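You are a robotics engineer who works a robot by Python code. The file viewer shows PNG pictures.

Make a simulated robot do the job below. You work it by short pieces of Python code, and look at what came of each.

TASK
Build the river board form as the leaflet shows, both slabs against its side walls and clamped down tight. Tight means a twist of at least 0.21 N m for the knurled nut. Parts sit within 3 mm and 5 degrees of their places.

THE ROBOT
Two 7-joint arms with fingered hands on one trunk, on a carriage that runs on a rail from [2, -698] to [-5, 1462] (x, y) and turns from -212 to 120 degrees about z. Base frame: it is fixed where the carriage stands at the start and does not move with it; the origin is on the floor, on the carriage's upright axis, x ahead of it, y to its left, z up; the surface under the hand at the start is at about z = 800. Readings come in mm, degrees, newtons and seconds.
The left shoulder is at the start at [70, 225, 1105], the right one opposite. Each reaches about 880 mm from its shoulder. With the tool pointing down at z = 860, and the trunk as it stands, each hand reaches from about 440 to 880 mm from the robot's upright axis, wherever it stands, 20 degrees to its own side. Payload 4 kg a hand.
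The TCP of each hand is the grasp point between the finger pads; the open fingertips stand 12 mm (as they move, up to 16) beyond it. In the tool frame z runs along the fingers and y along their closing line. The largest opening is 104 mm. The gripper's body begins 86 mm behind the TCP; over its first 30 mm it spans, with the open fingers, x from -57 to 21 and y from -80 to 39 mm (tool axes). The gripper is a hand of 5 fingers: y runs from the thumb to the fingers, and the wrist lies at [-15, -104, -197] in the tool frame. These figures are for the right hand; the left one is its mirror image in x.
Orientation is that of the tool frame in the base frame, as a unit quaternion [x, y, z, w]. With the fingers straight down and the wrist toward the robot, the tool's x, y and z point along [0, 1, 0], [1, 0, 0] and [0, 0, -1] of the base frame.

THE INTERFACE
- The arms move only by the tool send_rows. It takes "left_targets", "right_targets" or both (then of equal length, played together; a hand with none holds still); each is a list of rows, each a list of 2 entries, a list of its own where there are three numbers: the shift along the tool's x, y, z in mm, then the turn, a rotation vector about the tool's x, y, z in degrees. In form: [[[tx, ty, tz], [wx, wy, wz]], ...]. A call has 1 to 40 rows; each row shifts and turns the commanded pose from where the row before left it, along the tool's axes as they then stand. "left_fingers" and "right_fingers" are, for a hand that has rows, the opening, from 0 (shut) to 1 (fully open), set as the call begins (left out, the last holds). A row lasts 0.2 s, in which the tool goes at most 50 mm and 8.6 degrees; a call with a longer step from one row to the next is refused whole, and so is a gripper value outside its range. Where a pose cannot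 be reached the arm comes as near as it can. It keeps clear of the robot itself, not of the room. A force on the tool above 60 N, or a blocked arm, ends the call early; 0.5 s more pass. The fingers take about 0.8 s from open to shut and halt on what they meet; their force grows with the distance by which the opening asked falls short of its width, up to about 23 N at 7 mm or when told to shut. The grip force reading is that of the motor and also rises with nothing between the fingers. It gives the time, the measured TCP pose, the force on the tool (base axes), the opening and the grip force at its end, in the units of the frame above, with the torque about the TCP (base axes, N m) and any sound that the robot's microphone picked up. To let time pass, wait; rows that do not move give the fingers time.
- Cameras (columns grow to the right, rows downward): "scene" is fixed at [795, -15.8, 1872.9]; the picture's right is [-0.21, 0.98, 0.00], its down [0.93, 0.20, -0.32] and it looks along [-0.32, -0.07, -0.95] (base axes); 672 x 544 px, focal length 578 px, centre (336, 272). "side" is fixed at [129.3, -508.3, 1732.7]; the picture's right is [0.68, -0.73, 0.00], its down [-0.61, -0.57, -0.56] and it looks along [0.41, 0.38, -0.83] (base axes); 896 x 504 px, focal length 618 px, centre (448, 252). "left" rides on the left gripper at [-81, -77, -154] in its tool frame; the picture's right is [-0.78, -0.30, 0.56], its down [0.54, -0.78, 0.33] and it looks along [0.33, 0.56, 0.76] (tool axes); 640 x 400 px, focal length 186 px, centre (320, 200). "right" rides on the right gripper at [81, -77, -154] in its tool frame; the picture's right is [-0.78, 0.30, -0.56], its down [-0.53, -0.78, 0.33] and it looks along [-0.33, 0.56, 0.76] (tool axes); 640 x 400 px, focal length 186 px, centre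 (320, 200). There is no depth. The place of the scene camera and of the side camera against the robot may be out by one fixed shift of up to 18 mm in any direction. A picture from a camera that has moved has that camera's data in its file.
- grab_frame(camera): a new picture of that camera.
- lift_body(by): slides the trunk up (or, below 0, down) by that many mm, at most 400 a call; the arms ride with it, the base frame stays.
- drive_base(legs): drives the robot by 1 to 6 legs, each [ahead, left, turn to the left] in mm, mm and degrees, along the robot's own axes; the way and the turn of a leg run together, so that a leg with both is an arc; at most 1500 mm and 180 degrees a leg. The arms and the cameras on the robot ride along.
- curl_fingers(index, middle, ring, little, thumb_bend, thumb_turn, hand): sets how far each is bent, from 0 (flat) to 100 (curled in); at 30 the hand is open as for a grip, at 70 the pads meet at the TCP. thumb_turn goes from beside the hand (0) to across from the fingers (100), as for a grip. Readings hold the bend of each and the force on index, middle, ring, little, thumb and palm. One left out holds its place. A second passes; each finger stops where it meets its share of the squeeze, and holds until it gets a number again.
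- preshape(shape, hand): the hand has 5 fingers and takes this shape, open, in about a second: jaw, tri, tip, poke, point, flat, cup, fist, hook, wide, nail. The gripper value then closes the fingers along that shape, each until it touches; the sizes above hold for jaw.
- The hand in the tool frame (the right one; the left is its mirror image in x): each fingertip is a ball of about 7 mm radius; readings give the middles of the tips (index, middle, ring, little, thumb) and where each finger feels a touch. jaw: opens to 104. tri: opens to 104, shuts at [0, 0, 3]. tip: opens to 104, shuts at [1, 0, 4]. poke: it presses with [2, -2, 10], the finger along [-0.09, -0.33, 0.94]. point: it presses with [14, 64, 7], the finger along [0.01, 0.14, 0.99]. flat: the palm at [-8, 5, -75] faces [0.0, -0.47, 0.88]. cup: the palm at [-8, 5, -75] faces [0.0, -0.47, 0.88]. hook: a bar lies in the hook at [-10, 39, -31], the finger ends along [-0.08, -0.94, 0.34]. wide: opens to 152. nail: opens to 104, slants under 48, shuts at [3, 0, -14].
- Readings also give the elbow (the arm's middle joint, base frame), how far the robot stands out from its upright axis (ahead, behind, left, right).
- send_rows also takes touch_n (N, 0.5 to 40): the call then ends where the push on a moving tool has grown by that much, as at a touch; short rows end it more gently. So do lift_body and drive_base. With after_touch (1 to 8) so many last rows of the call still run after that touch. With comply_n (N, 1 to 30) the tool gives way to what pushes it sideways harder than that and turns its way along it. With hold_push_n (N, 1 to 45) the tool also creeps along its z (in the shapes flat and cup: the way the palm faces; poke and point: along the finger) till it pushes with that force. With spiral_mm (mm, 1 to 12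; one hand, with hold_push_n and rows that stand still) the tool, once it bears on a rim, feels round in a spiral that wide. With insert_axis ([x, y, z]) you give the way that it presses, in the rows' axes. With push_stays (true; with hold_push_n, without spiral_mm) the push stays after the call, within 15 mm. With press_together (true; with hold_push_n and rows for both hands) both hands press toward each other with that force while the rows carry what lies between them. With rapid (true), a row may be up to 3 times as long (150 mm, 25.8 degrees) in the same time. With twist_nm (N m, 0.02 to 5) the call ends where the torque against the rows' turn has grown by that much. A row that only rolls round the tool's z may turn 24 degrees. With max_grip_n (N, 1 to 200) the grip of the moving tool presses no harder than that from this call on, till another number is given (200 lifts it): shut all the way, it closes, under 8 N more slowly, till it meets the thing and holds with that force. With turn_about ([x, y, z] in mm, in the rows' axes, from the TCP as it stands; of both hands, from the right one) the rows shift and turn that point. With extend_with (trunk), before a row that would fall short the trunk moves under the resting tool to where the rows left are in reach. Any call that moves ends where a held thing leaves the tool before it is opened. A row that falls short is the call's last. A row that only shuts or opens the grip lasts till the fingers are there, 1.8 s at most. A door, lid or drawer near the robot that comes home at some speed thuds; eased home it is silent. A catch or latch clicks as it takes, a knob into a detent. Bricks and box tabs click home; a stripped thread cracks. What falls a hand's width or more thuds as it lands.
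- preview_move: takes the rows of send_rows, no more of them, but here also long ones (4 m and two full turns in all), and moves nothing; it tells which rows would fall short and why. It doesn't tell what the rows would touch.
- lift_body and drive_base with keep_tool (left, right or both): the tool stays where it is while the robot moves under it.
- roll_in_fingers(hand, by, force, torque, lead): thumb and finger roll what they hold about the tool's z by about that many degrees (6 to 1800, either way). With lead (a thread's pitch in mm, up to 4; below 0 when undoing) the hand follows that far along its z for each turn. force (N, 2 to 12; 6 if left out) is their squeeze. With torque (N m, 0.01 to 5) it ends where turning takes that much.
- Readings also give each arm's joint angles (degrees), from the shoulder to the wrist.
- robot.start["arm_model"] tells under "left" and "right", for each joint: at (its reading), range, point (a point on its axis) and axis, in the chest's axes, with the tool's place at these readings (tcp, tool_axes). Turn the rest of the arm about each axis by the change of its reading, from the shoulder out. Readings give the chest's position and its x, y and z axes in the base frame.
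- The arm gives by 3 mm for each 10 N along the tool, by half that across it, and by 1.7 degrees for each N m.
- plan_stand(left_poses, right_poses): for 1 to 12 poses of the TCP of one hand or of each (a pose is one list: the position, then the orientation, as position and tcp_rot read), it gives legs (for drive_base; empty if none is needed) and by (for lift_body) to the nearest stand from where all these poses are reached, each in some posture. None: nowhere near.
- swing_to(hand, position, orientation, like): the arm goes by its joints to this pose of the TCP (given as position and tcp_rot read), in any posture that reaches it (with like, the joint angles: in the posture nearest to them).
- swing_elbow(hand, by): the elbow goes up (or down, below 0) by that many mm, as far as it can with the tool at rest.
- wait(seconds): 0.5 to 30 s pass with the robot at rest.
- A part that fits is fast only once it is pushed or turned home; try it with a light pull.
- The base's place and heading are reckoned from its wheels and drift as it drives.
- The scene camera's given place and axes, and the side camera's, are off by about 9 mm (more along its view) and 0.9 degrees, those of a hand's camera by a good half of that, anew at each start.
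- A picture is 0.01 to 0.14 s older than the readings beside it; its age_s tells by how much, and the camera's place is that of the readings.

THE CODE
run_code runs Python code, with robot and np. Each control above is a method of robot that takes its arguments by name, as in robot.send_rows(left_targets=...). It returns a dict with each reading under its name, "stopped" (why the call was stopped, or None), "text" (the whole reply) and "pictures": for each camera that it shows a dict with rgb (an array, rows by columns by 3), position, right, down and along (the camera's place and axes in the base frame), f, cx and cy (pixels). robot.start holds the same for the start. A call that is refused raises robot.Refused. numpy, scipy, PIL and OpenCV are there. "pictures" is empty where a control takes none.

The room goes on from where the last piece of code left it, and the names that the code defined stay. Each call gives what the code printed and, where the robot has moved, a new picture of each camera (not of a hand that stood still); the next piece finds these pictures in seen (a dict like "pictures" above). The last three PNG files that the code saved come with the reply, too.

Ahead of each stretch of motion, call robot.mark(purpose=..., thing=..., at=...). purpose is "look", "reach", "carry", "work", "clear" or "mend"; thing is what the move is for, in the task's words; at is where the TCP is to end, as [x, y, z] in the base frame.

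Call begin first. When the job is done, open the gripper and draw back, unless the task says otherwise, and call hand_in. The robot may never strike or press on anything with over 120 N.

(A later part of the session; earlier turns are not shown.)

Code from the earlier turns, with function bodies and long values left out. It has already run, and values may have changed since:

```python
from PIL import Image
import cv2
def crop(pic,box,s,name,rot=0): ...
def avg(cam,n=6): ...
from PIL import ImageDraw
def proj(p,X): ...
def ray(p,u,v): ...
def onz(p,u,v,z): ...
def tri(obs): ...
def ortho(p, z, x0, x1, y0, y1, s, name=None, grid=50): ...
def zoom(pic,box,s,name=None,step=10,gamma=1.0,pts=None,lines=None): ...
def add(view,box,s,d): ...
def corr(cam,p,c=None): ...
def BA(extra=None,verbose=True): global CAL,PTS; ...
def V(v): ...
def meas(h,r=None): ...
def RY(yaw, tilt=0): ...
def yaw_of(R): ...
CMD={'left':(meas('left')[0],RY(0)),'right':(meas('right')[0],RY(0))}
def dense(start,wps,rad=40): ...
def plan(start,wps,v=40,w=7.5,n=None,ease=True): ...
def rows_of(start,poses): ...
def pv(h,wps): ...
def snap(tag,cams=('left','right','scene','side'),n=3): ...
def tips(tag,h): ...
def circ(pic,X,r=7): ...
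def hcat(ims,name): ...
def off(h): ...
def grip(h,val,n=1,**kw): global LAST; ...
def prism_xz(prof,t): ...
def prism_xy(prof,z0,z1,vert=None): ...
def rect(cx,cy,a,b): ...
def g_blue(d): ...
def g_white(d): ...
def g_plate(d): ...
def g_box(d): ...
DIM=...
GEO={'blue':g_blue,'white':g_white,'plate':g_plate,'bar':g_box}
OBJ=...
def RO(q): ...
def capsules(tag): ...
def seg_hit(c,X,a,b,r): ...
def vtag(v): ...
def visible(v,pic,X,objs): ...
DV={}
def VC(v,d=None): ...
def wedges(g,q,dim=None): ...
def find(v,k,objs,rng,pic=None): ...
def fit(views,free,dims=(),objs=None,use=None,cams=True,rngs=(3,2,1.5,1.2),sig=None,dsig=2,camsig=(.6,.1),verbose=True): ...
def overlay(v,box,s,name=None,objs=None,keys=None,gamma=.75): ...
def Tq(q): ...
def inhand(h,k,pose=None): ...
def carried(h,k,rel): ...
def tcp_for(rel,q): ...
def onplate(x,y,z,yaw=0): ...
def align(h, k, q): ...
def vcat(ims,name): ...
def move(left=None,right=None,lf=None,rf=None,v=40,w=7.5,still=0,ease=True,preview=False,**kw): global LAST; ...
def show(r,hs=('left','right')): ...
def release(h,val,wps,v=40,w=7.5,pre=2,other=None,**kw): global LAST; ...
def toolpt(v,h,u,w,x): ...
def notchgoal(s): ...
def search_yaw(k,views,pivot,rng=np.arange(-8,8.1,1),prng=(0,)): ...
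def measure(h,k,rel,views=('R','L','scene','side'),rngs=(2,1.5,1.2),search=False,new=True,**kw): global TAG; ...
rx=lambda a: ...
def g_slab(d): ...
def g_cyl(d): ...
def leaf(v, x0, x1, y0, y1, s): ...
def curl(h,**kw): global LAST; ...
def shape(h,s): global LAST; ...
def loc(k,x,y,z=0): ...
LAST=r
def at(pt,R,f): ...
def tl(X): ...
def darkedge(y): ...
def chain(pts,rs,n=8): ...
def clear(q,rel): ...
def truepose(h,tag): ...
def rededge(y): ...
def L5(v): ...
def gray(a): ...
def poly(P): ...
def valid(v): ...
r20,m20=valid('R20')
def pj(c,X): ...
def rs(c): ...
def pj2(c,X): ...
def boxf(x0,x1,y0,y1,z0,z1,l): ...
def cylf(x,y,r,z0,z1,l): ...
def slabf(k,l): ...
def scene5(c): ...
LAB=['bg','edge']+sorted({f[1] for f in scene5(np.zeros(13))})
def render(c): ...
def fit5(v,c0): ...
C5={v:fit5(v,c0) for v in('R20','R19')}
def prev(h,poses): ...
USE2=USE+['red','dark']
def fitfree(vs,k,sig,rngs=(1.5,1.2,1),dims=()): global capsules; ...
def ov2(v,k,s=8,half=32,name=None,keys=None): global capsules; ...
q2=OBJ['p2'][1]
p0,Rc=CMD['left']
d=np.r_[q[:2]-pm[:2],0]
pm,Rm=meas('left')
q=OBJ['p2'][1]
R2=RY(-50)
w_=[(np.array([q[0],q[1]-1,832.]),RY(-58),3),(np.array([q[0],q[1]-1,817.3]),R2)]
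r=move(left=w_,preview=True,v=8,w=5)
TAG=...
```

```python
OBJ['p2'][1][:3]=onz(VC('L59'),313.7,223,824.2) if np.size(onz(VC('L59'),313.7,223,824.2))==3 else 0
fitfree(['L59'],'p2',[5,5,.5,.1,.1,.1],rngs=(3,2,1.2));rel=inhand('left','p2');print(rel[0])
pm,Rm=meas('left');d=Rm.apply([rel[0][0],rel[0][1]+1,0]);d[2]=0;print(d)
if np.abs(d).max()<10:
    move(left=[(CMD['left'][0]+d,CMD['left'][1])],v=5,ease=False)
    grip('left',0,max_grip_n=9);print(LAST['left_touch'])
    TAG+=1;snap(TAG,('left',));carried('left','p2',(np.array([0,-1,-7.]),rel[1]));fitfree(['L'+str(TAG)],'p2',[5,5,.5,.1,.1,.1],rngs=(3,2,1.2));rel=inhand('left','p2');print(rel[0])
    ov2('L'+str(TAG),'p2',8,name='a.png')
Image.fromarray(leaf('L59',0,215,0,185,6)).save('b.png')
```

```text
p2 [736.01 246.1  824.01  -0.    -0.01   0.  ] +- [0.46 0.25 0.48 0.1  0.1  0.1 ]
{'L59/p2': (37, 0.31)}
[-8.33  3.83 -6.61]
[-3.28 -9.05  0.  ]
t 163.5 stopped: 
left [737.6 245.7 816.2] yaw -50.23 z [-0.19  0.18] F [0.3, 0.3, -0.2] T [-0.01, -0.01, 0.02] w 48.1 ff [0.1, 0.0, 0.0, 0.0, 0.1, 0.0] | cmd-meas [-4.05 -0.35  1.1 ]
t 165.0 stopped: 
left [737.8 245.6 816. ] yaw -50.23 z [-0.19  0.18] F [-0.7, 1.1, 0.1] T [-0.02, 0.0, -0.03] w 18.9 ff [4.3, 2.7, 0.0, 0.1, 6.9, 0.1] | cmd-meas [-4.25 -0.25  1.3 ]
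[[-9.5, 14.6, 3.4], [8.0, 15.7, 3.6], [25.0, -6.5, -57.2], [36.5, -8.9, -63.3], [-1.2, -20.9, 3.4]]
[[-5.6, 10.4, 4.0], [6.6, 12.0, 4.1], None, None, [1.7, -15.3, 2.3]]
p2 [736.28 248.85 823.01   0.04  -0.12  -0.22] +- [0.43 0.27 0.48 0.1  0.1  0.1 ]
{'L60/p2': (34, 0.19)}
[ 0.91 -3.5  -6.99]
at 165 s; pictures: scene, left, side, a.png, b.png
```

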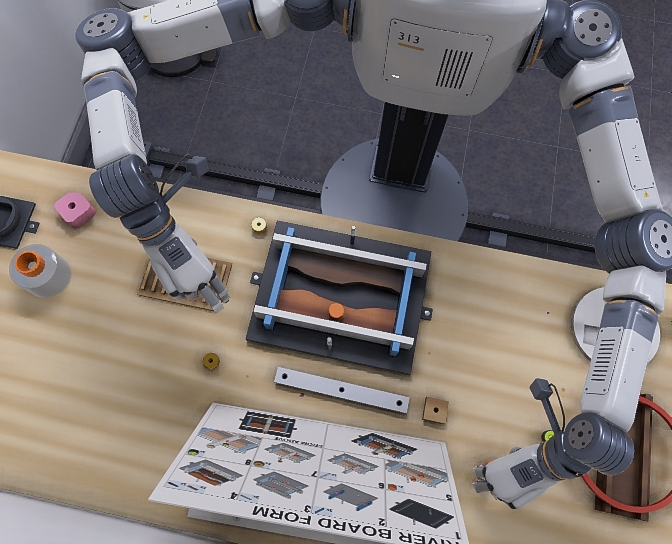

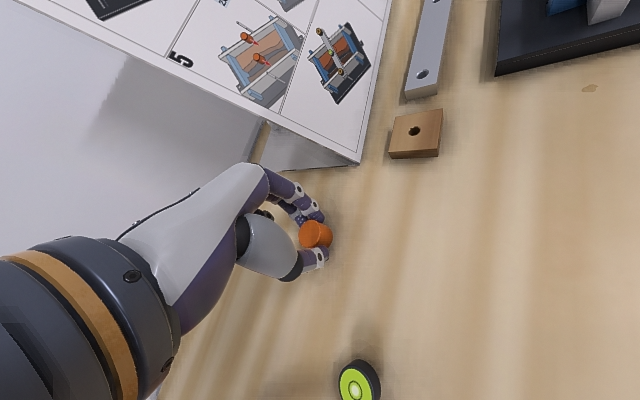

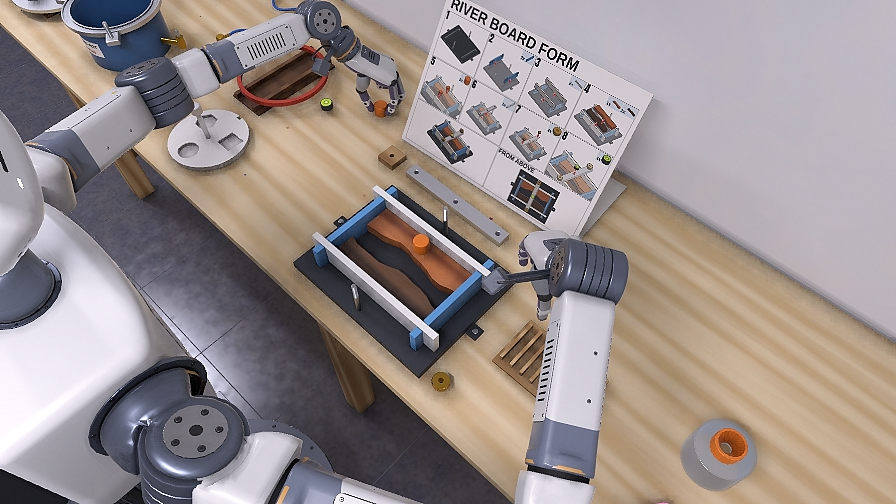

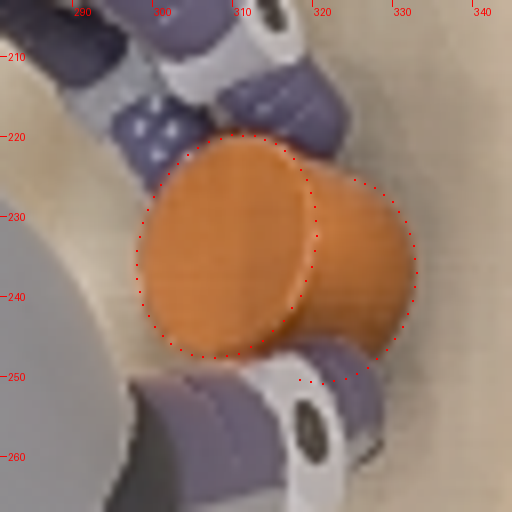

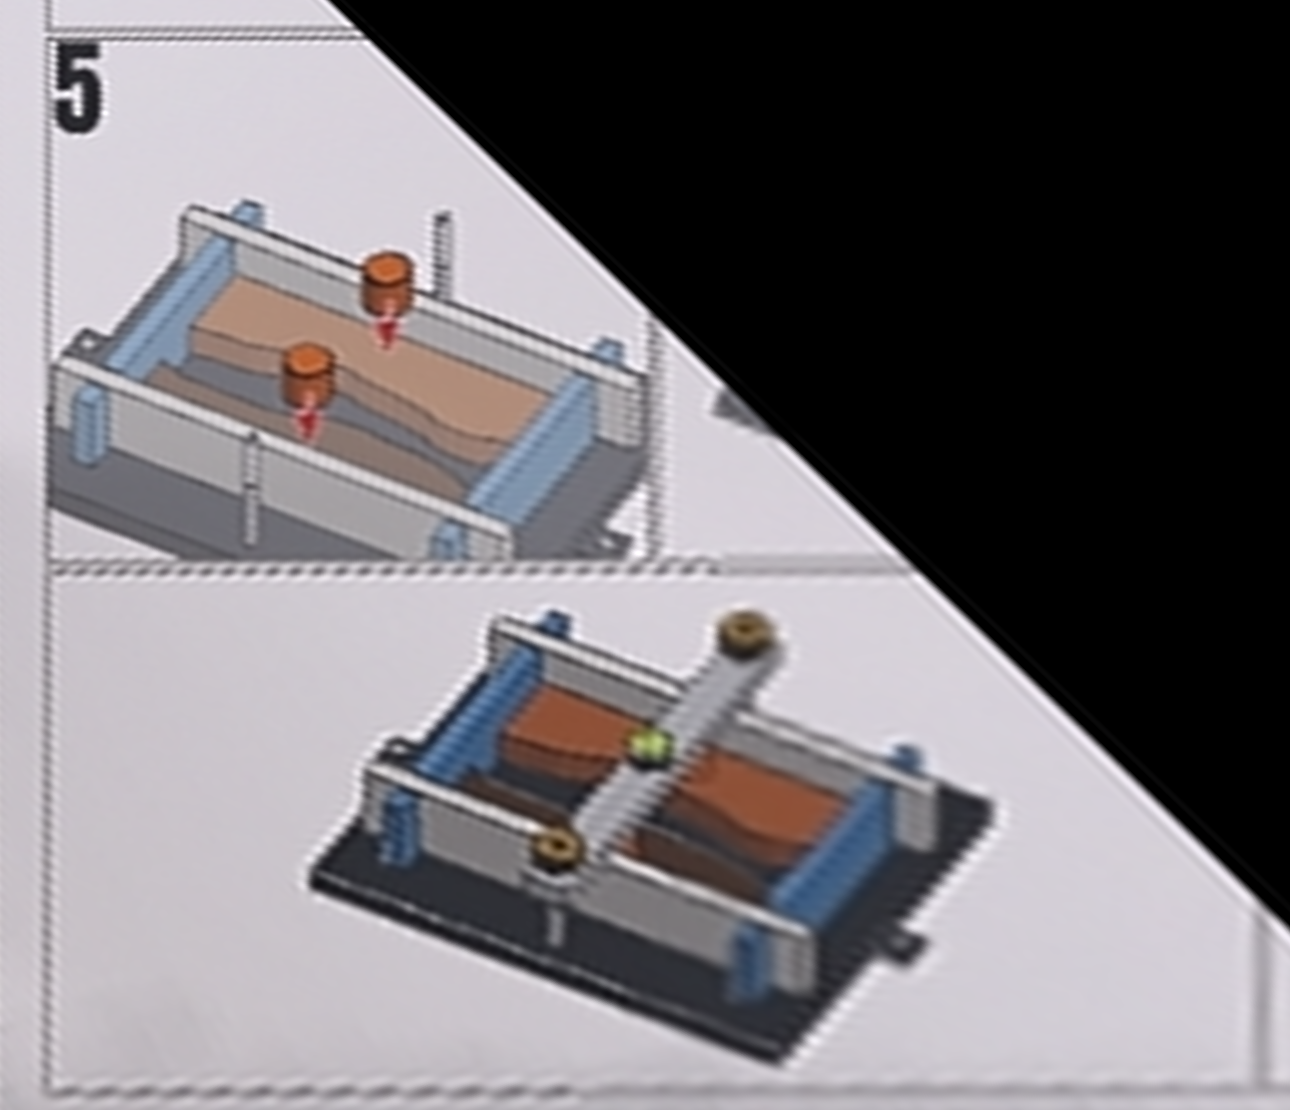

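```python
def shifted(v):
    a=L5(v);m=cv2.erode((a.sum(2)>40).astype(np.uint8),np.ones((41,41)))
    T=gray(r20)[150:700,380:1150];r=cv2.matchTemplate(gray(a),T,cv2.TM_CCOEFF_NORMED);j,i=np.unravel_index(r.argmax(),r.shape);M=np.float32([[1,0,i-380],[0,1,j-150]])
    return cv2.warpAffine(a,M,(1284,840),flags=cv2.WARP_INVERSE_MAP),cv2.warpAffine(m,M,(1284,840),flags=cv2.WARP_INVERSE_MAP|cv2.INTER_NEAREST)
_valid=valid;valid=shifted
def render(c):
    im=np.zeros((840*2,1284*2),np.uint8)
    for f in scene5(c):
        uv=np.round(pj2(c,np.array(f[0],float))*2*16).astype(np.int32)
        if len(f)>2: uv=cv2.convexHull(uv)[:,0]
        cv2.fillPoly(im,[uv],LAB.index(f[1]),shift=4);cv2.polylines(im,[uv],True,1,5,shift=4)
    return np.stack([cv2.GaussianBlur(cv2.resize((im==i).astype(np.float32),(214,140),interpolation=cv2.INTER_AREA),(0,0),.8) for i in range(len(LAB))],-1)
for v in('L59','L60','L58'): C5[v]=fit5(v,C5['R20'])
c=C5['L59'];im=Image.fromarray(shifted('L59')[0]);d=ImageDraw.Draw(im)
for f in scene5(c):
    if f[1][0] in 'osn' or f[1] in('wz','bz'):
        uv=pj2(c,np.array(f[0],float))
        if len(f)>2: uv=cv2.convexHull(uv.astype(np.float32))[:,0]
        d.line([tuple(x) for x in uv]+[tuple(uv[0])],fill=(0,255,0))
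im.save('a.png')
```

```text
L59 [ 29.95  41.8   -0.02   3.58 639.42 358.15   1.    -0.36  -0.35  44.1  -44.09  87.77  87.95] 8.18258437519656
L60 [ 30.22  41.72  -0.03   3.58 636.48 359.1    1.01   0.33  -0.45  44.92 -43.15  86.9   87.  ] 8.223758723082147
L58 [ 29.84  41.92  -0.01   3.57 636.25 359.46   1.01  -0.35  -0.15  45.34 -43.76  86.88  87.84] 9.32864648875191
at 165 s; pictures: a.png
```

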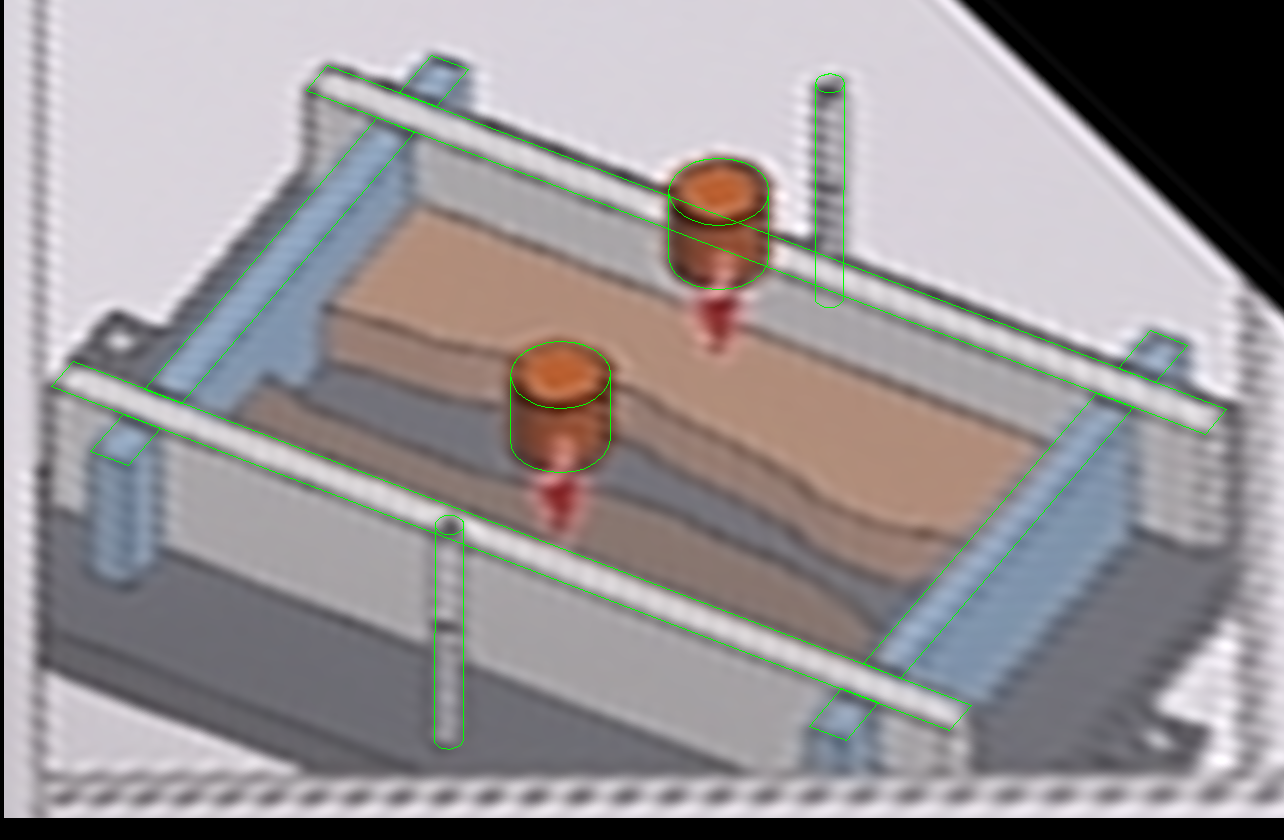

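```python
PADN=np.array([441.4,-75.9])
p0,Rc=CMD['left'];Rq=RY(-75)
rel=(np.array([.5,-2.8,-7.2]),rel[1])
t=np.r_[PADN,0]-Rq.apply(rel[0])*[1,1,0]+[-2,-1.8,0]
w_=[(p0+[-22,-4,85],Rc,45),(t+[6,14,905],Rq,25),(t+[0,0,872],Rq)]
r=move(left=w_,v=36,preview=True)
if r['text'].startswith('every row'):
    robot.mark(purpose='carry',thing='second orange pad',at=[t[0],t[1],851])
    move(left=w_,v=36)
    measure('left','p2',rel,use=USE2+['p1','p2'],sig={'p2':[5,5,5,2,2,.1]},verbose=False);print(OBJ['p2'][1],DV['L'+str(TAG)])
    vs=[c+str(TAG) for c in('L','R','side')]
    fitfree(vs,'p2',[5,5,5,2,2,.1])
    hcat([ov2(v,'p2',7) for v in vs],'a.png')
```

```text
17 every row is in reach
left fingertips at the last pose, as now bent (base frame): [[436.0, -96.0, 868.0], [453.0, -93.0, 868.0], [464.0, -66.0, 929.0], [474.0, -63.0, 936.0], [436.0, -59.0, 869.0]]
t 168.8 stopped: 
left [440.7 -80.1 870.8] yaw -75.07 z [-0.14  0.21] F [-0.5, -0.7, -0.7] T [0.0, -0.01, 0.01] w 18.9 ff [5.5, 2.9, 0.1, 0.1, 8.6, 0.0] | cmd-meas [-1.06 -0.43  1.2 ]
[441.33 -77.46 879.54   0.44  -1.23 -25.05] [-1.69 -1.11 -0.79  0.18  0.11 -0.  ]
p2 [441.53 -77.68 879.19   0.56  -0.96 -25.05] +- [0.2  0.22 0.29 0.98 0.79 0.1 ]
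{'L61/p2': (33, 0.19), 'R61/p2': (29, 0.31), 'side61/p2': (33, 0.19)}
at 169 s; pictures: scene, left, side, a.png
```

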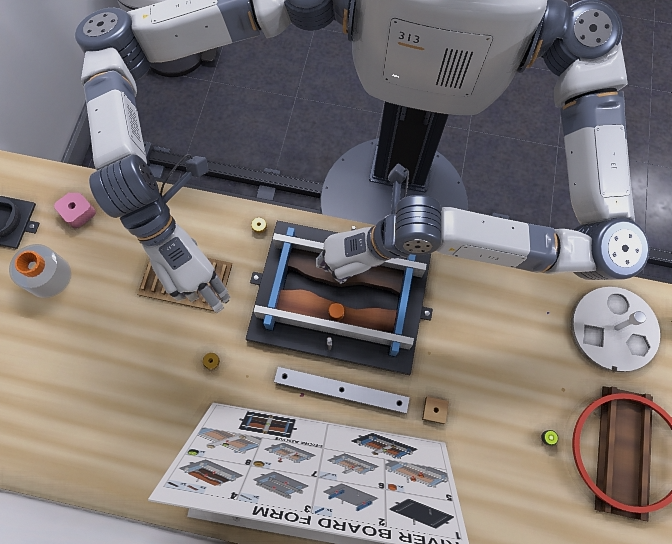

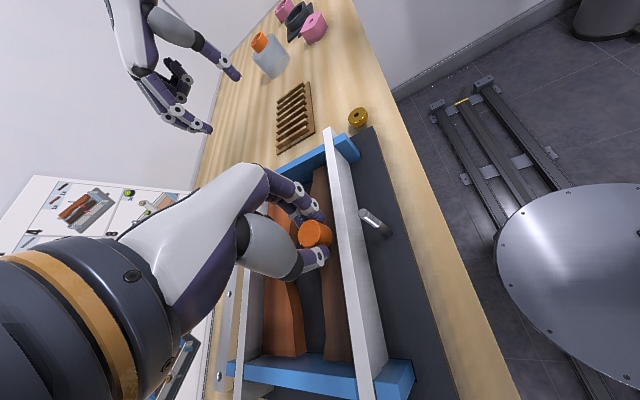

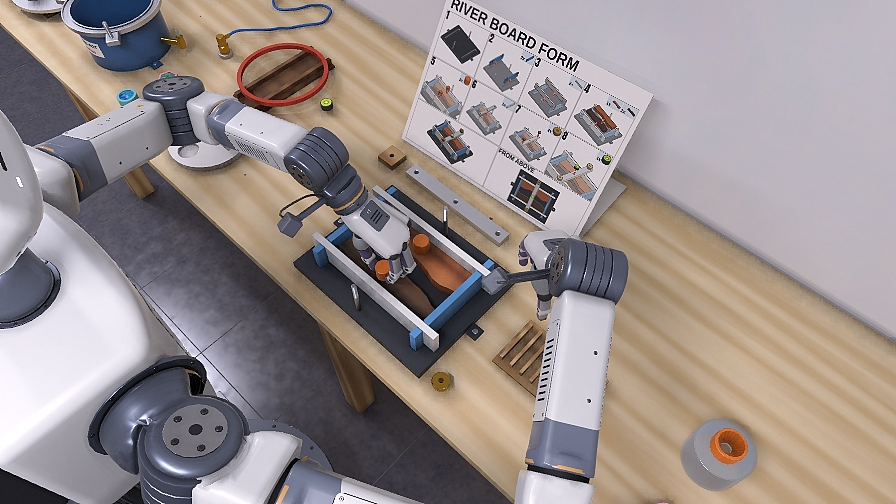

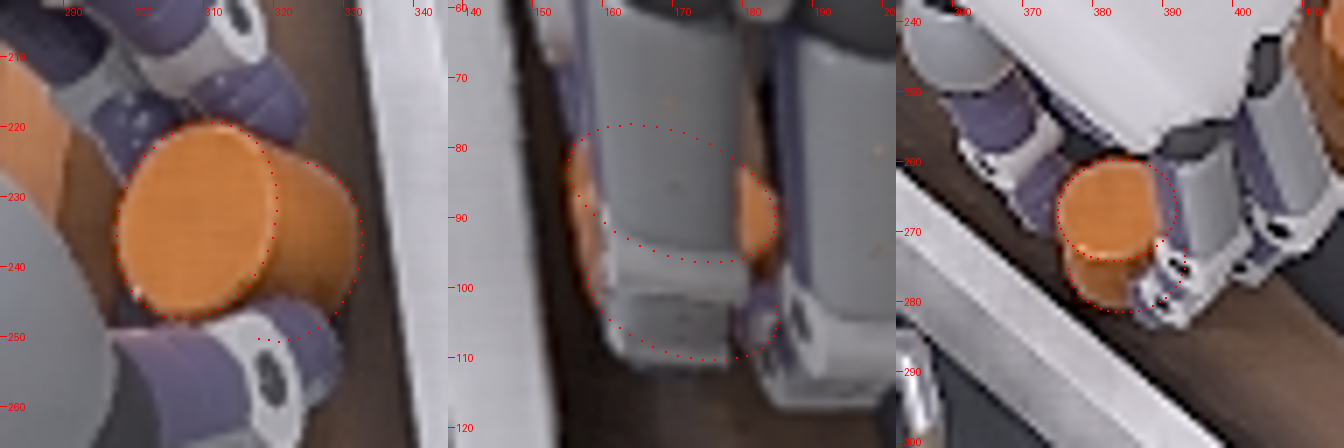

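```python
rel=inhand('left','p2');p0,Rc=CMD['left']
move(left=[(p0+[-.2,.8,-24],Rc)],v=4,touch_n=2.5,ease=False)
measure('left','p2',rel,use=USE2+['p1','p2'],sig={'p2':[5,5,5,2,2,.1]},verbose=False);print(OBJ['p2'][1],DV['L'+str(TAG)])
vs=[c+str(TAG) for c in('L','side')]
fitfree(vs,'p2',[5,5,5,2,2,.1])
hcat([ov2(v,'p2',7) for v in vs],'a.png')
```

```text
t 171.0 stopped: stopped in row 7 (left hand): the force on the tool changed by as much as was asked; the c
left [440.6 -79.  851.4] yaw -75.07 z [-0.04  0.34] F [-0.1, 0.3, 0.4] T [-0.02, 0.01, -0.01] w 19.7 ff [5.5, 3.7, 0.0, 0.0, 9.3, 0.0] | cmd-meas [-1.13 -0.85 -0.02]
[440.99 -77.45 859.46   0.72  -0.48 -25.06] [ 0.1  -1.12 -0.03  0.11  0.19 -0.07]
p2 [441.32 -77.62 859.11   0.93  -0.75 -25.06] +- [0.34 0.23 0.46 1.38 1.06 0.1 ]
{'L62/p2': (26, 0.12), 'side62/p2': (29, 0.21)}
at 171 s; pictures: scene, left, side, a.png
```

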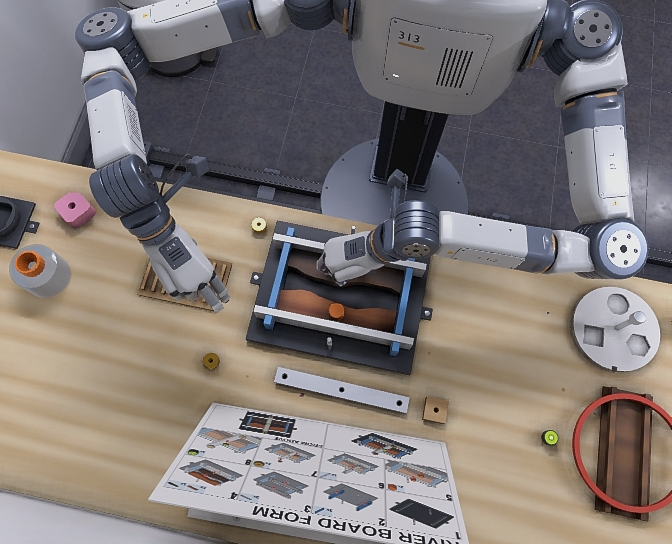

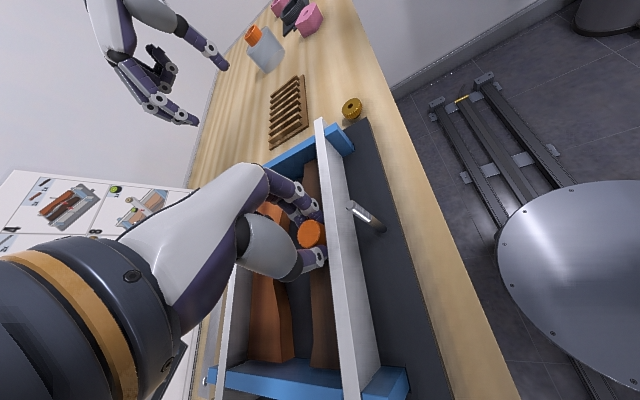

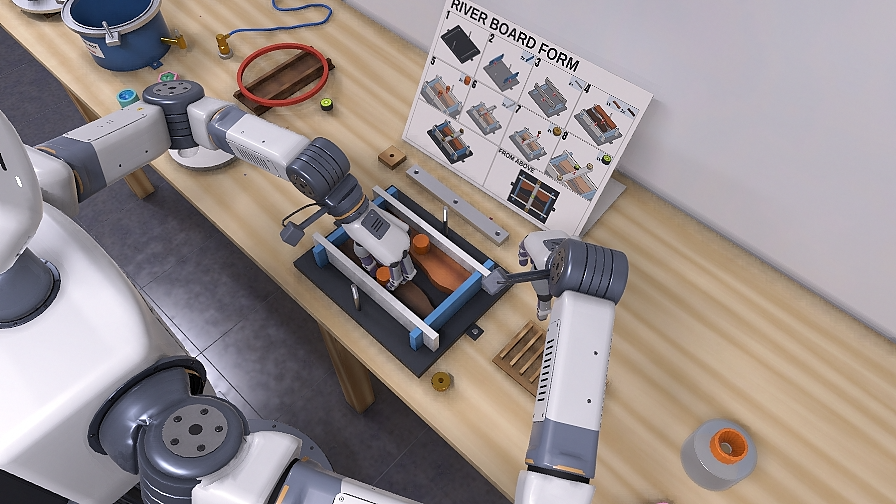

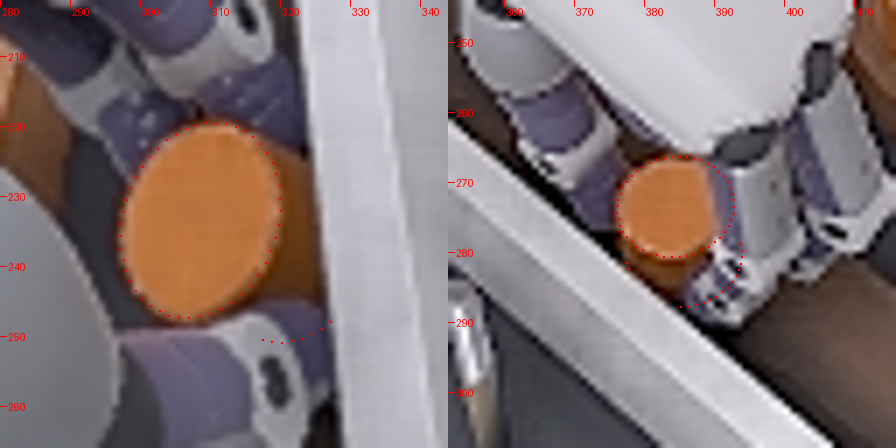

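```python
p0,Rc=CMD['left']
qb=OBJ['bar'][1];Rb=RY(qb[5]-90)
w_=[(p0+[0,1.6,62],Rc,25),(np.array([600,-30,935.]),RY(-22),40),(np.array([qb[0]-1,qb[1]-1.5,880.]),Rb,15),(np.array([qb[0]-1,qb[1]-1.5,842.]),Rb)]
r=move(left=w_+[(np.array([qb[0],qb[1],811.]),Rb)],preview=True,v=36)
if r['text'].startswith('every row'):
    move(left=[(p0+[0,1.6,0],Rc)],v=2,ease=False)
    robot.mark(purpose='reach',thing='bar',at=[qb[0],qb[1],813])
    release('left',.46,w_,v=36,w=7.5,pre=2)
    OBJ['p2'][1][:]=[441.3,-76,859.2,0,0,0]
    measure('left',['p1','p2','bar'],None,use=USE2+['p1','p2','bar'],sig={k:[5,5,.5,.1,.1,.1] for k in('p1','p2')})
    hcat([ov2(v+str(TAG),'p2',7) for v in('L','R','side')],'a.png')
    overlay('L'+str(TAG),(200,60,520,400),3.5,'b.png',keys=['bar','plate','w1','p1'])
```

```text
16 every row is in reach
left fingertips at the last pose, as now bent (base frame): [[677.0, -47.0, 806.0], [678.0, -29.0, 807.0], [659.0, -13.0, 875.0], [657.0, -1.0, 880.0], [642.0, -36.0, 807.0]]
t 171.6 stopped: 
left [441.4 -77.8 851.5] yaw -75.07 z [-0.14  0.21] F [0.0, 0.5, 0.6] T [0.0, 0.01, 0.0] w 19.7 ff [5.6, 3.5, 0.0, 0.1, 9.3, 0.0] | cmd-meas [-1.93 -0.45 -0.12]
t 176.2 stopped: 
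left [662.5 -39.2 842.1] yaw -1.30 z [-0.24  0.08] F [0.4, 0.2, 0.3] T [-0.02, 0.02, 0.05] w 48.3 ff [0.1, 0.1, 0.1, 0.0, 0.1, 0.1] | cmd-meas [-2.96 -0.62 -0.1 ]
p1 [530.21 -75.92 859.03   0.01  -0.     0.  ] +- [0.11 0.19 0.3  0.1  0.1  0.1 ]
p2 [441.56 -74.85 859.27   0.    -0.     0.  ] +- [0.19 0.27 0.33 0.1  0.1  0.1 ]
bar [660.83 -38.39 813.85  -0.11   0.03  88.88] +- [0.17 0.16 0.34 0.57 0.21 0.1 ]
{'R63/plate': (295, 0.14), 'R63/b1': (143, 0.08), 'R63/b2': (146, 0.16), 'R63/w1': (144, 0.14), 'R63/w2': (161, 0.19), 'R63/red': (105, 0.12), 'R63/dark': (110, 0.22), 'R63/p1': (36, 0.11), 'R63/p2': (35, 0.18), 'R63/bar': (98, 0.09), 'L63/plate': (165, 0.33), 'L63/b1': (42, 0.28), 'L63/b2': (59, 0.45), 'L63/w1': (384, 0.24), 'L63/p1': (37, 0.21), 'L63/bar': (150, 0.07), 'scene63/plate': (216, 0.18), 'scene63/b1': (9, 0.11), 'scene63/b2': (99, 0.09), 'scene63/w1': (63, 0.08), 'scene63/w2': (103, 0.09), 'scene63/red': (12, 0.44), 'scene63/dark': (66, 0.08), 'scene63/p1': (1, 0.2), 'scene63/p2': (31, 0.11), 'scene63/bar': (45, 0.06), 'side63/plate': (289, 0.07), 'side63/b1': (98, 0.09), 'side63/b2': (81, 0.11), 'side63/w1': (114, 0.05), 'side63/w2': (197, 0.04), 'side63/red': (114, 0.09), 'side63/dark': (45, 0.12), 'side63/p1': (36, 0.15), 'side63/p2': (33, 0.14), 'side63/bar': (90, 0.09)}
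{'R63': array([-0.92,  0.87, -0.23,  0.08, -0.12,  0.06]), 'L63': array([ 0.42, -1.58,  0.12,  0.24,  0.05, -0.03]), 'scene63': array([-0.02,  0.08, -0.08,  0.  ,  0.02,  0.02]), 'side63': array([-0.38, -0.17,  0.31,  0.01,  0.  , -0.02])}
at 176 s; pictures: scene, left, side, a.png, b.png
```

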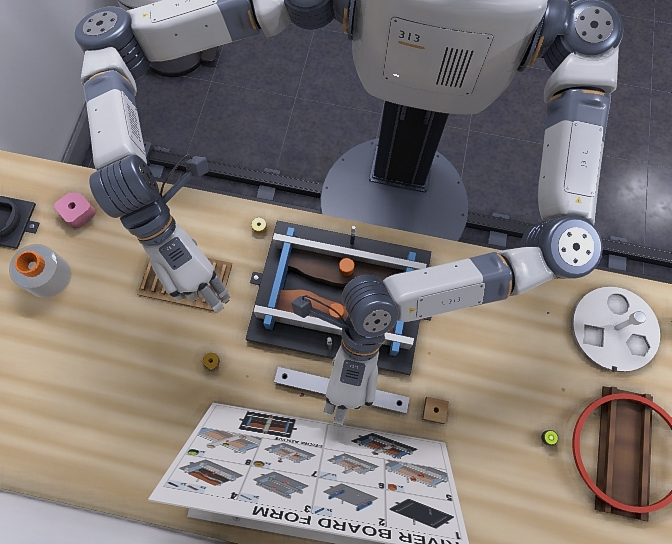

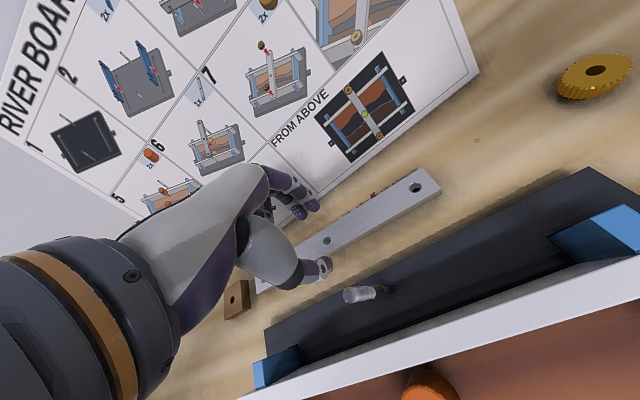

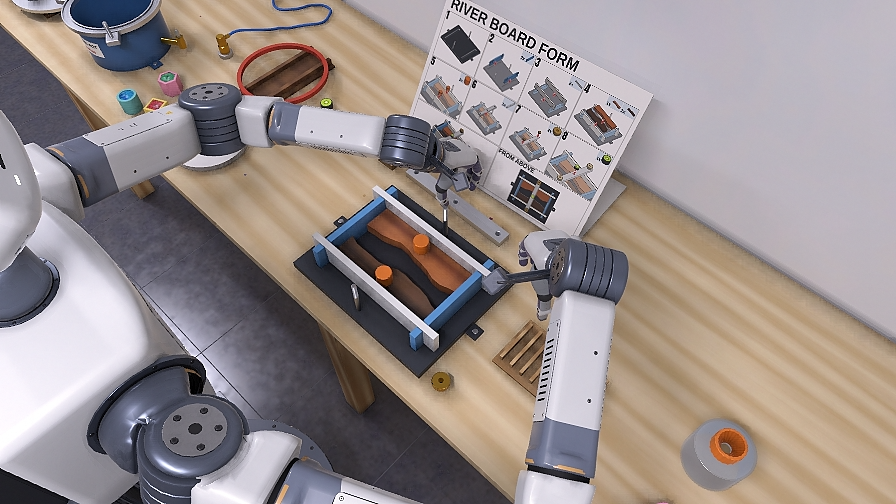

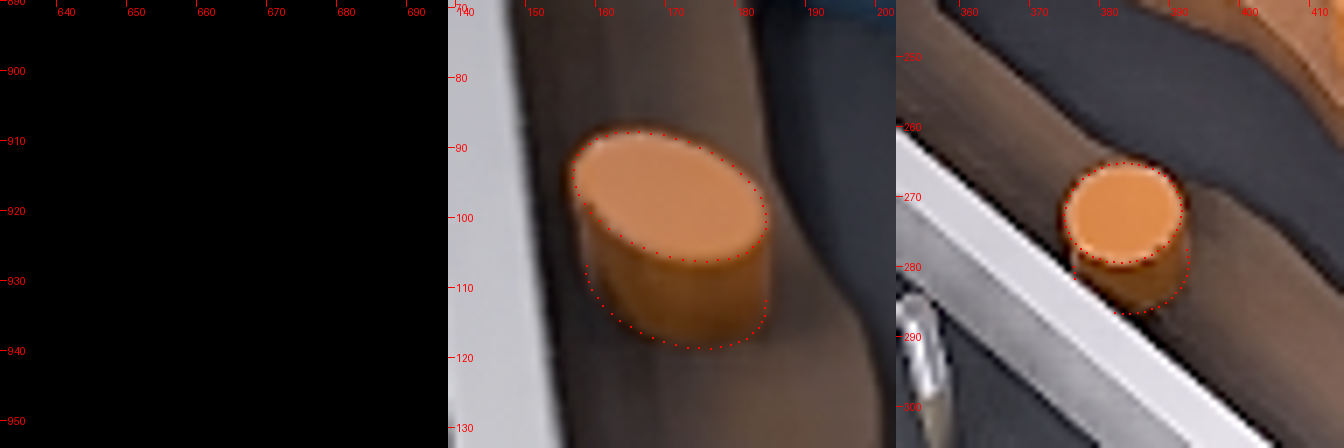

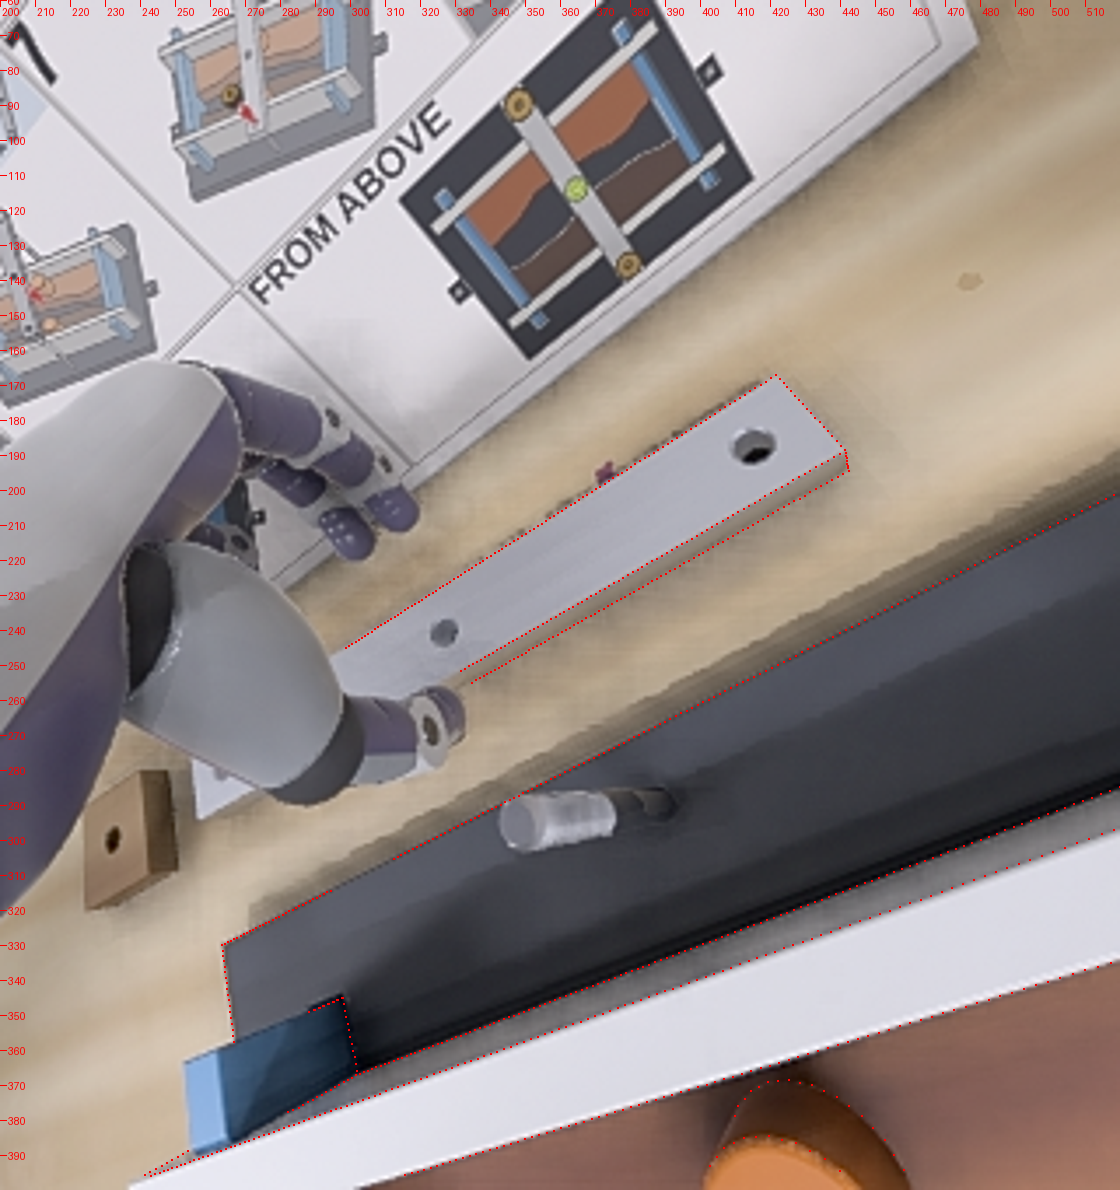

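```python
def circ(x,y,r,z,n=12):
    t=np.linspace(0,2*np.pi,n+1);r=r*(1+(np.pi/n)**2/3);P=np.stack([x+r*np.cos(t),y+r*np.sin(t),z+0*t],1);return np.stack([P[:-1],P[1:]],1)
def g_bar(d):
    E,B=g_box(d[:3]);return np.concatenate([np.array(E),circ(-d[3],0,d[4],0),circ(d[3],0,d[4],0),circ(0,0,d[5],0)]),B
GEO['bar']=g_bar;DIM['bar']=np.r_[DIM['bar'][:3],106,5,4]
M=fit(['L63','R63','side63','scene61','L57','L58','L59'][:4],['bar'],dims=('bar',),use=['bar'],cams=False,rngs=(1.5,1.2,1))
ims=[]
for v,s_ in(('L63',-106),('L63',0),('L59',106),('L57',106),('side63',-106)):
    u=proj(VC(v),[loc('bar',s_,0,0)])[0];ims.append(overlay(v,(int(u[0]-14),int(u[1]-14),int(u[0]+14),int(u[1]+14)),10,keys=['bar']))
hcat(ims,'a.png')
ims=[]
for v,x in(('L63',591.5),('L56',379.5),('L62',379.5),('L49',379.5),('R63',379.5),('R63',591.5),('L49',591.5),('side63',379.5),('side63',591.5),('scene63',591.5)):
    pic=VC(v);u=proj(pic,[[x,-76,872]])[0];t=np.linspace(0,6.3,30)
    ims.append(zoom(pic,(int(u[0]-35),int(u[1]-35),int(u[0]+35),int(u[1]+35)),4.4,gamma=.7,lines=[proj(pic,np.stack([x+4*np.cos(t),-76+4*np.sin(t),z+0*t],1)) for z in(895,815)]))
Image.fromarray(np.vstack([np.hstack([np.array(i) for i in ims[:5]]),np.hstack([np.array(i) for i in ims[5:]])])).save('b.png')
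```

```text
bar [660.77 -38.23 813.96  -0.59  -0.01  88.89] +- [0.16 0.17 0.33 1.11 0.18 0.08]
bar [244.53  28.24  14.75 106.16   4.67   4.62]
{'L63/bar': (171, 0.1), 'R63/bar': (96, 0.08), 'side63/bar': (101, 0.09), 'scene61/bar': (104, 0.08)}
at 176 s; pictures: a.png, b.png
```

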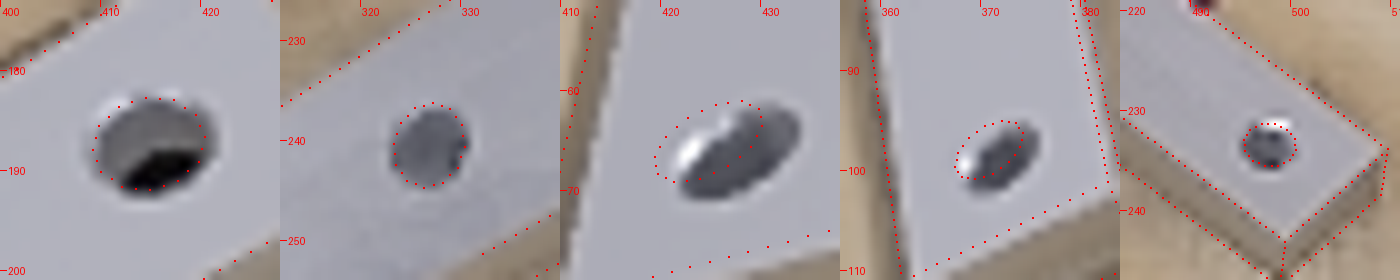

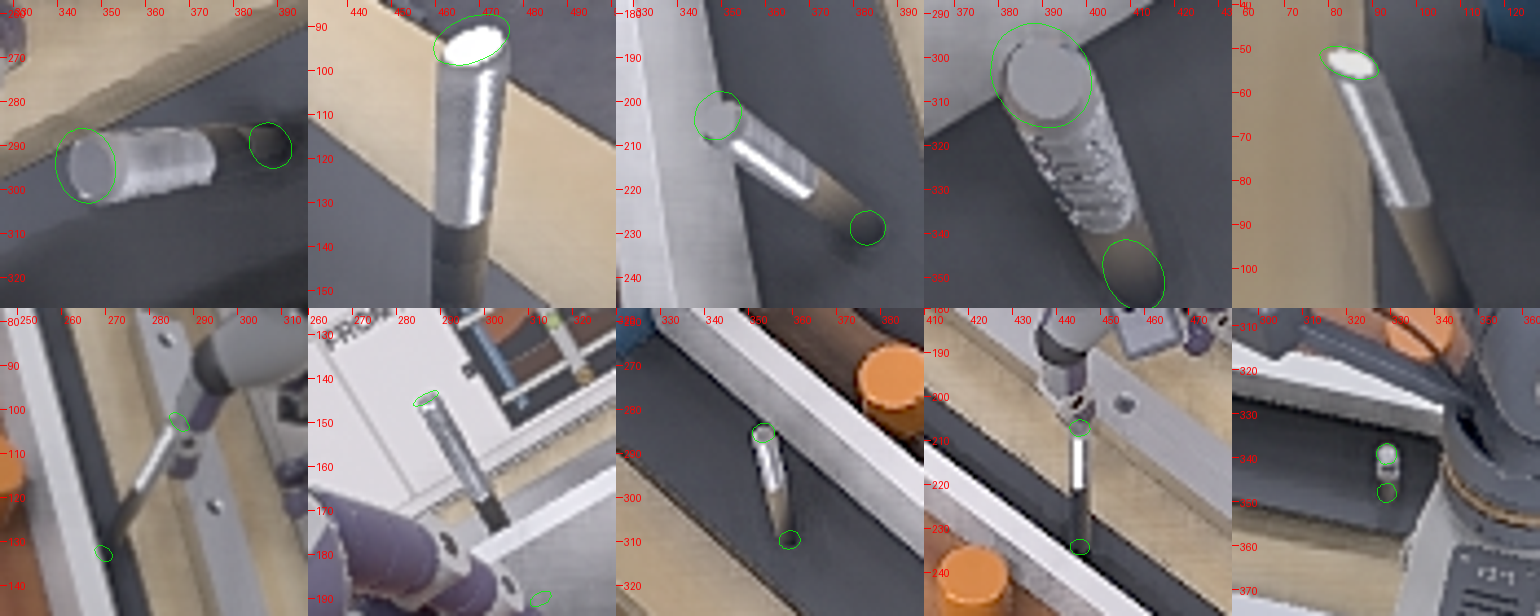

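```python
DIM['bar'][:]=[244.3,28.25,14.3,106,4.8,4.8]
pt,Rt=truepose('left',TAG); print(pt,yaw_of(Rt),meas('left')[0])
qb=OBJ['bar'][1];p0,Rc=CMD['left']
d=np.array([qb[0]+.5-pt[0],qb[1]-pt[1],812.2-pt[2]]);print(d)
move(left=[(p0+[d[0],d[1],-12],Rc,4),(p0+d,Rc)],v=4.5,touch_n=2.5,ease=False)
measure('left','bar',None,use=USE2+['p1','p2','bar'],verbose=False);pt,Rt=truepose('left',TAG);print(pt,yaw_of(Rt),OBJ['bar'][1],inhand('left','bar',(pt,Rt))[0],LAST['left_fingertips'])
overlay('L'+str(TAG),(220,120,480,320),4.5,'b.png',keys=['bar'])
```

```text
[664.27 -40.91 842.37] -1.4272966490780048 [662.5 -39.2 842.1]
[ -3.     2.67 -30.17]
t 178.4 stopped: stopped in row 7 (left hand): the force on the tool changed by as much as was asked; the c
left [657.6 -35.7 812. ] yaw -1.46 z [-0.16  0.  ] F [0.3, -0.2, 0.9] T [-0.01, -0.02, 0.02] w 48.3 ff [0.5, 0.0, 0.1, 0.1, 0.0, 0.1] | cmd-meas [-1.06 -1.45  0.  ]
[657.21 -36.18 812.2 ] -1.4675802812361585 [660.71 -38.43 813.68  -0.46   0.05  88.88] [-2.17  3.55 -1.48] [[-8.5, 31.7, 4.0], [8.4, 31.1, 4.1], [25.0, -7.3, -56.0], [35.6, -7.6, -62.1], [0.1, -31.6, 2.5]]
at 178 s; pictures: scene, left, side, b.png
```

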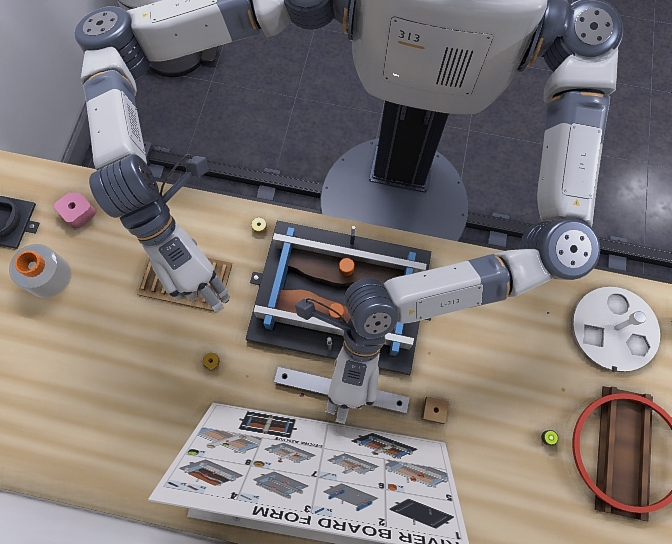

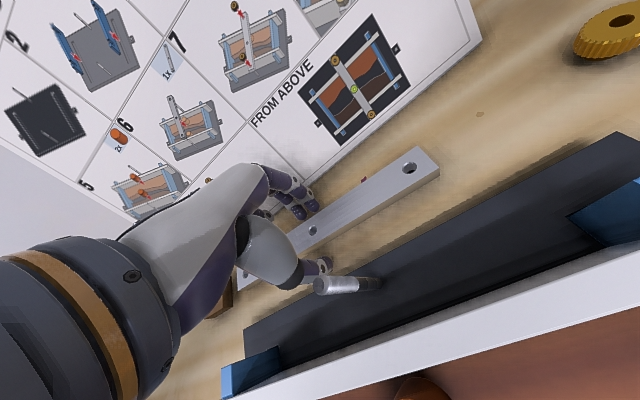

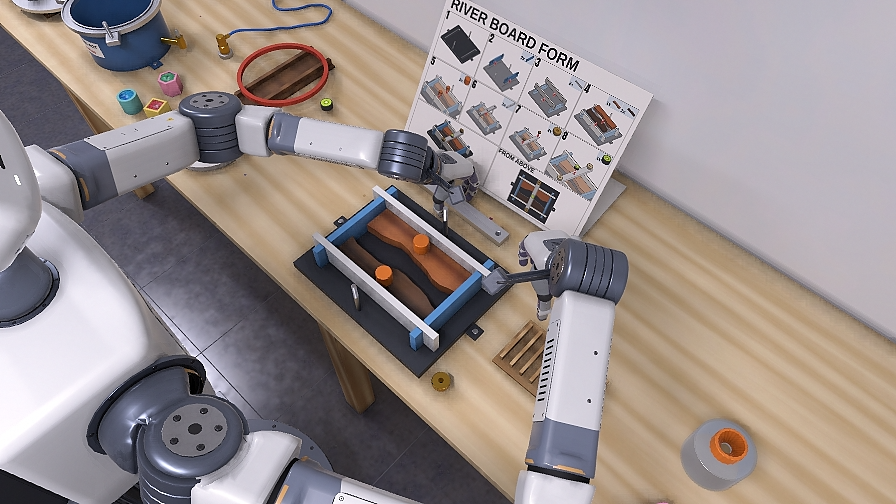

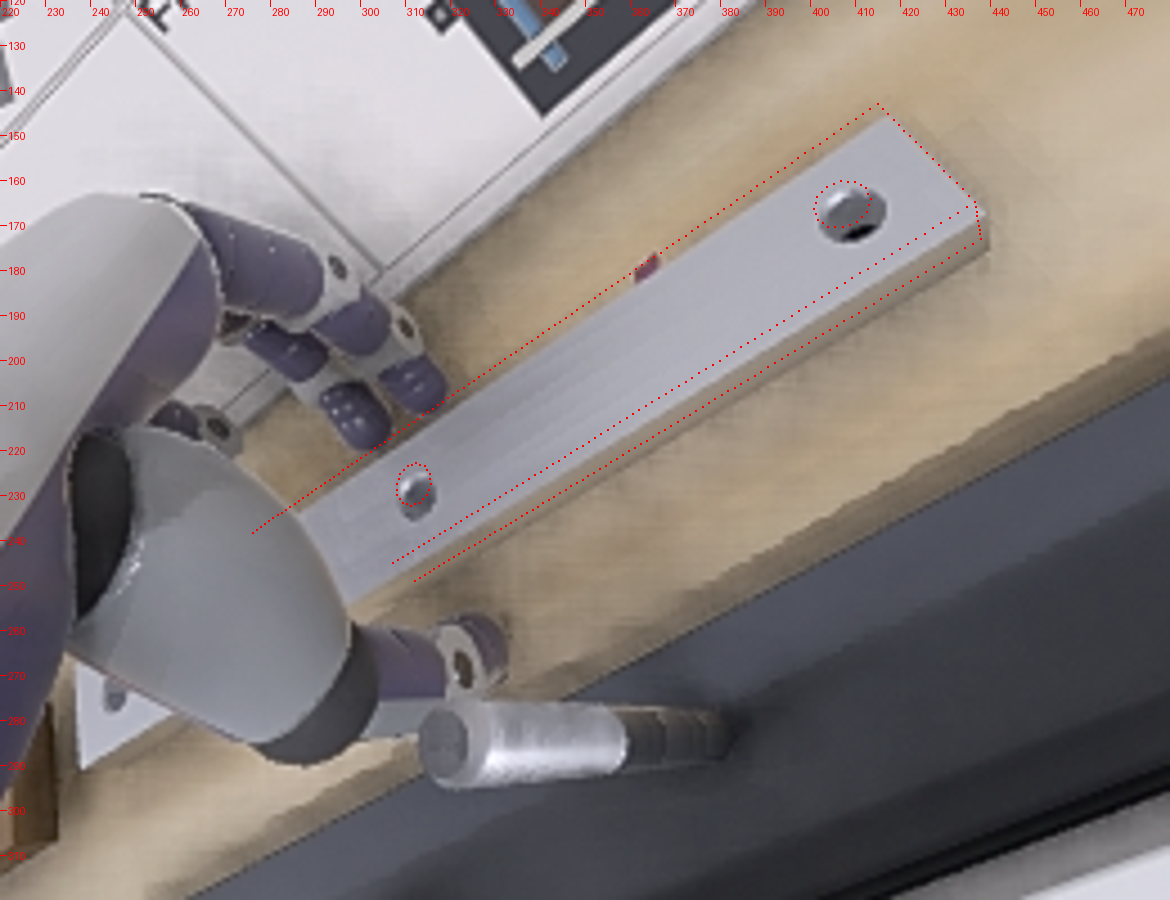

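```python
DV['L'+str(TAG)]=DV['L63'].copy()
fit(['L'+str(TAG),'R'+str(TAG),'side'+str(TAG)],['bar'],use=USE2+['p1','p2','bar'],rngs=(5,4,3,2,1.5,1.2),camsig=(1.5,.15),verbose=False)
pt,Rt=truepose('left',TAG);print(pt,yaw_of(Rt),OBJ['bar'][1],inhand('left','bar',(pt,Rt))[0],DV['L'+str(TAG)])
overlay('L'+str(TAG),(220,120,480,320),4.5,'b.png',keys=['bar','plate'])
Image.fromarray(leaf('L64',105,420,0,200,4.5)).save('a.png')
```

```text
[660.77 -36.74 813.66] -1.4862908016548155 [661.95 -39.18 813.52  -0.81   0.54  88.59] [-2.41  1.24  0.15] [-1.63 -3.06  0.11  0.15  0.12 -0.13]
at 178 s; pictures: b.png, a.png
```

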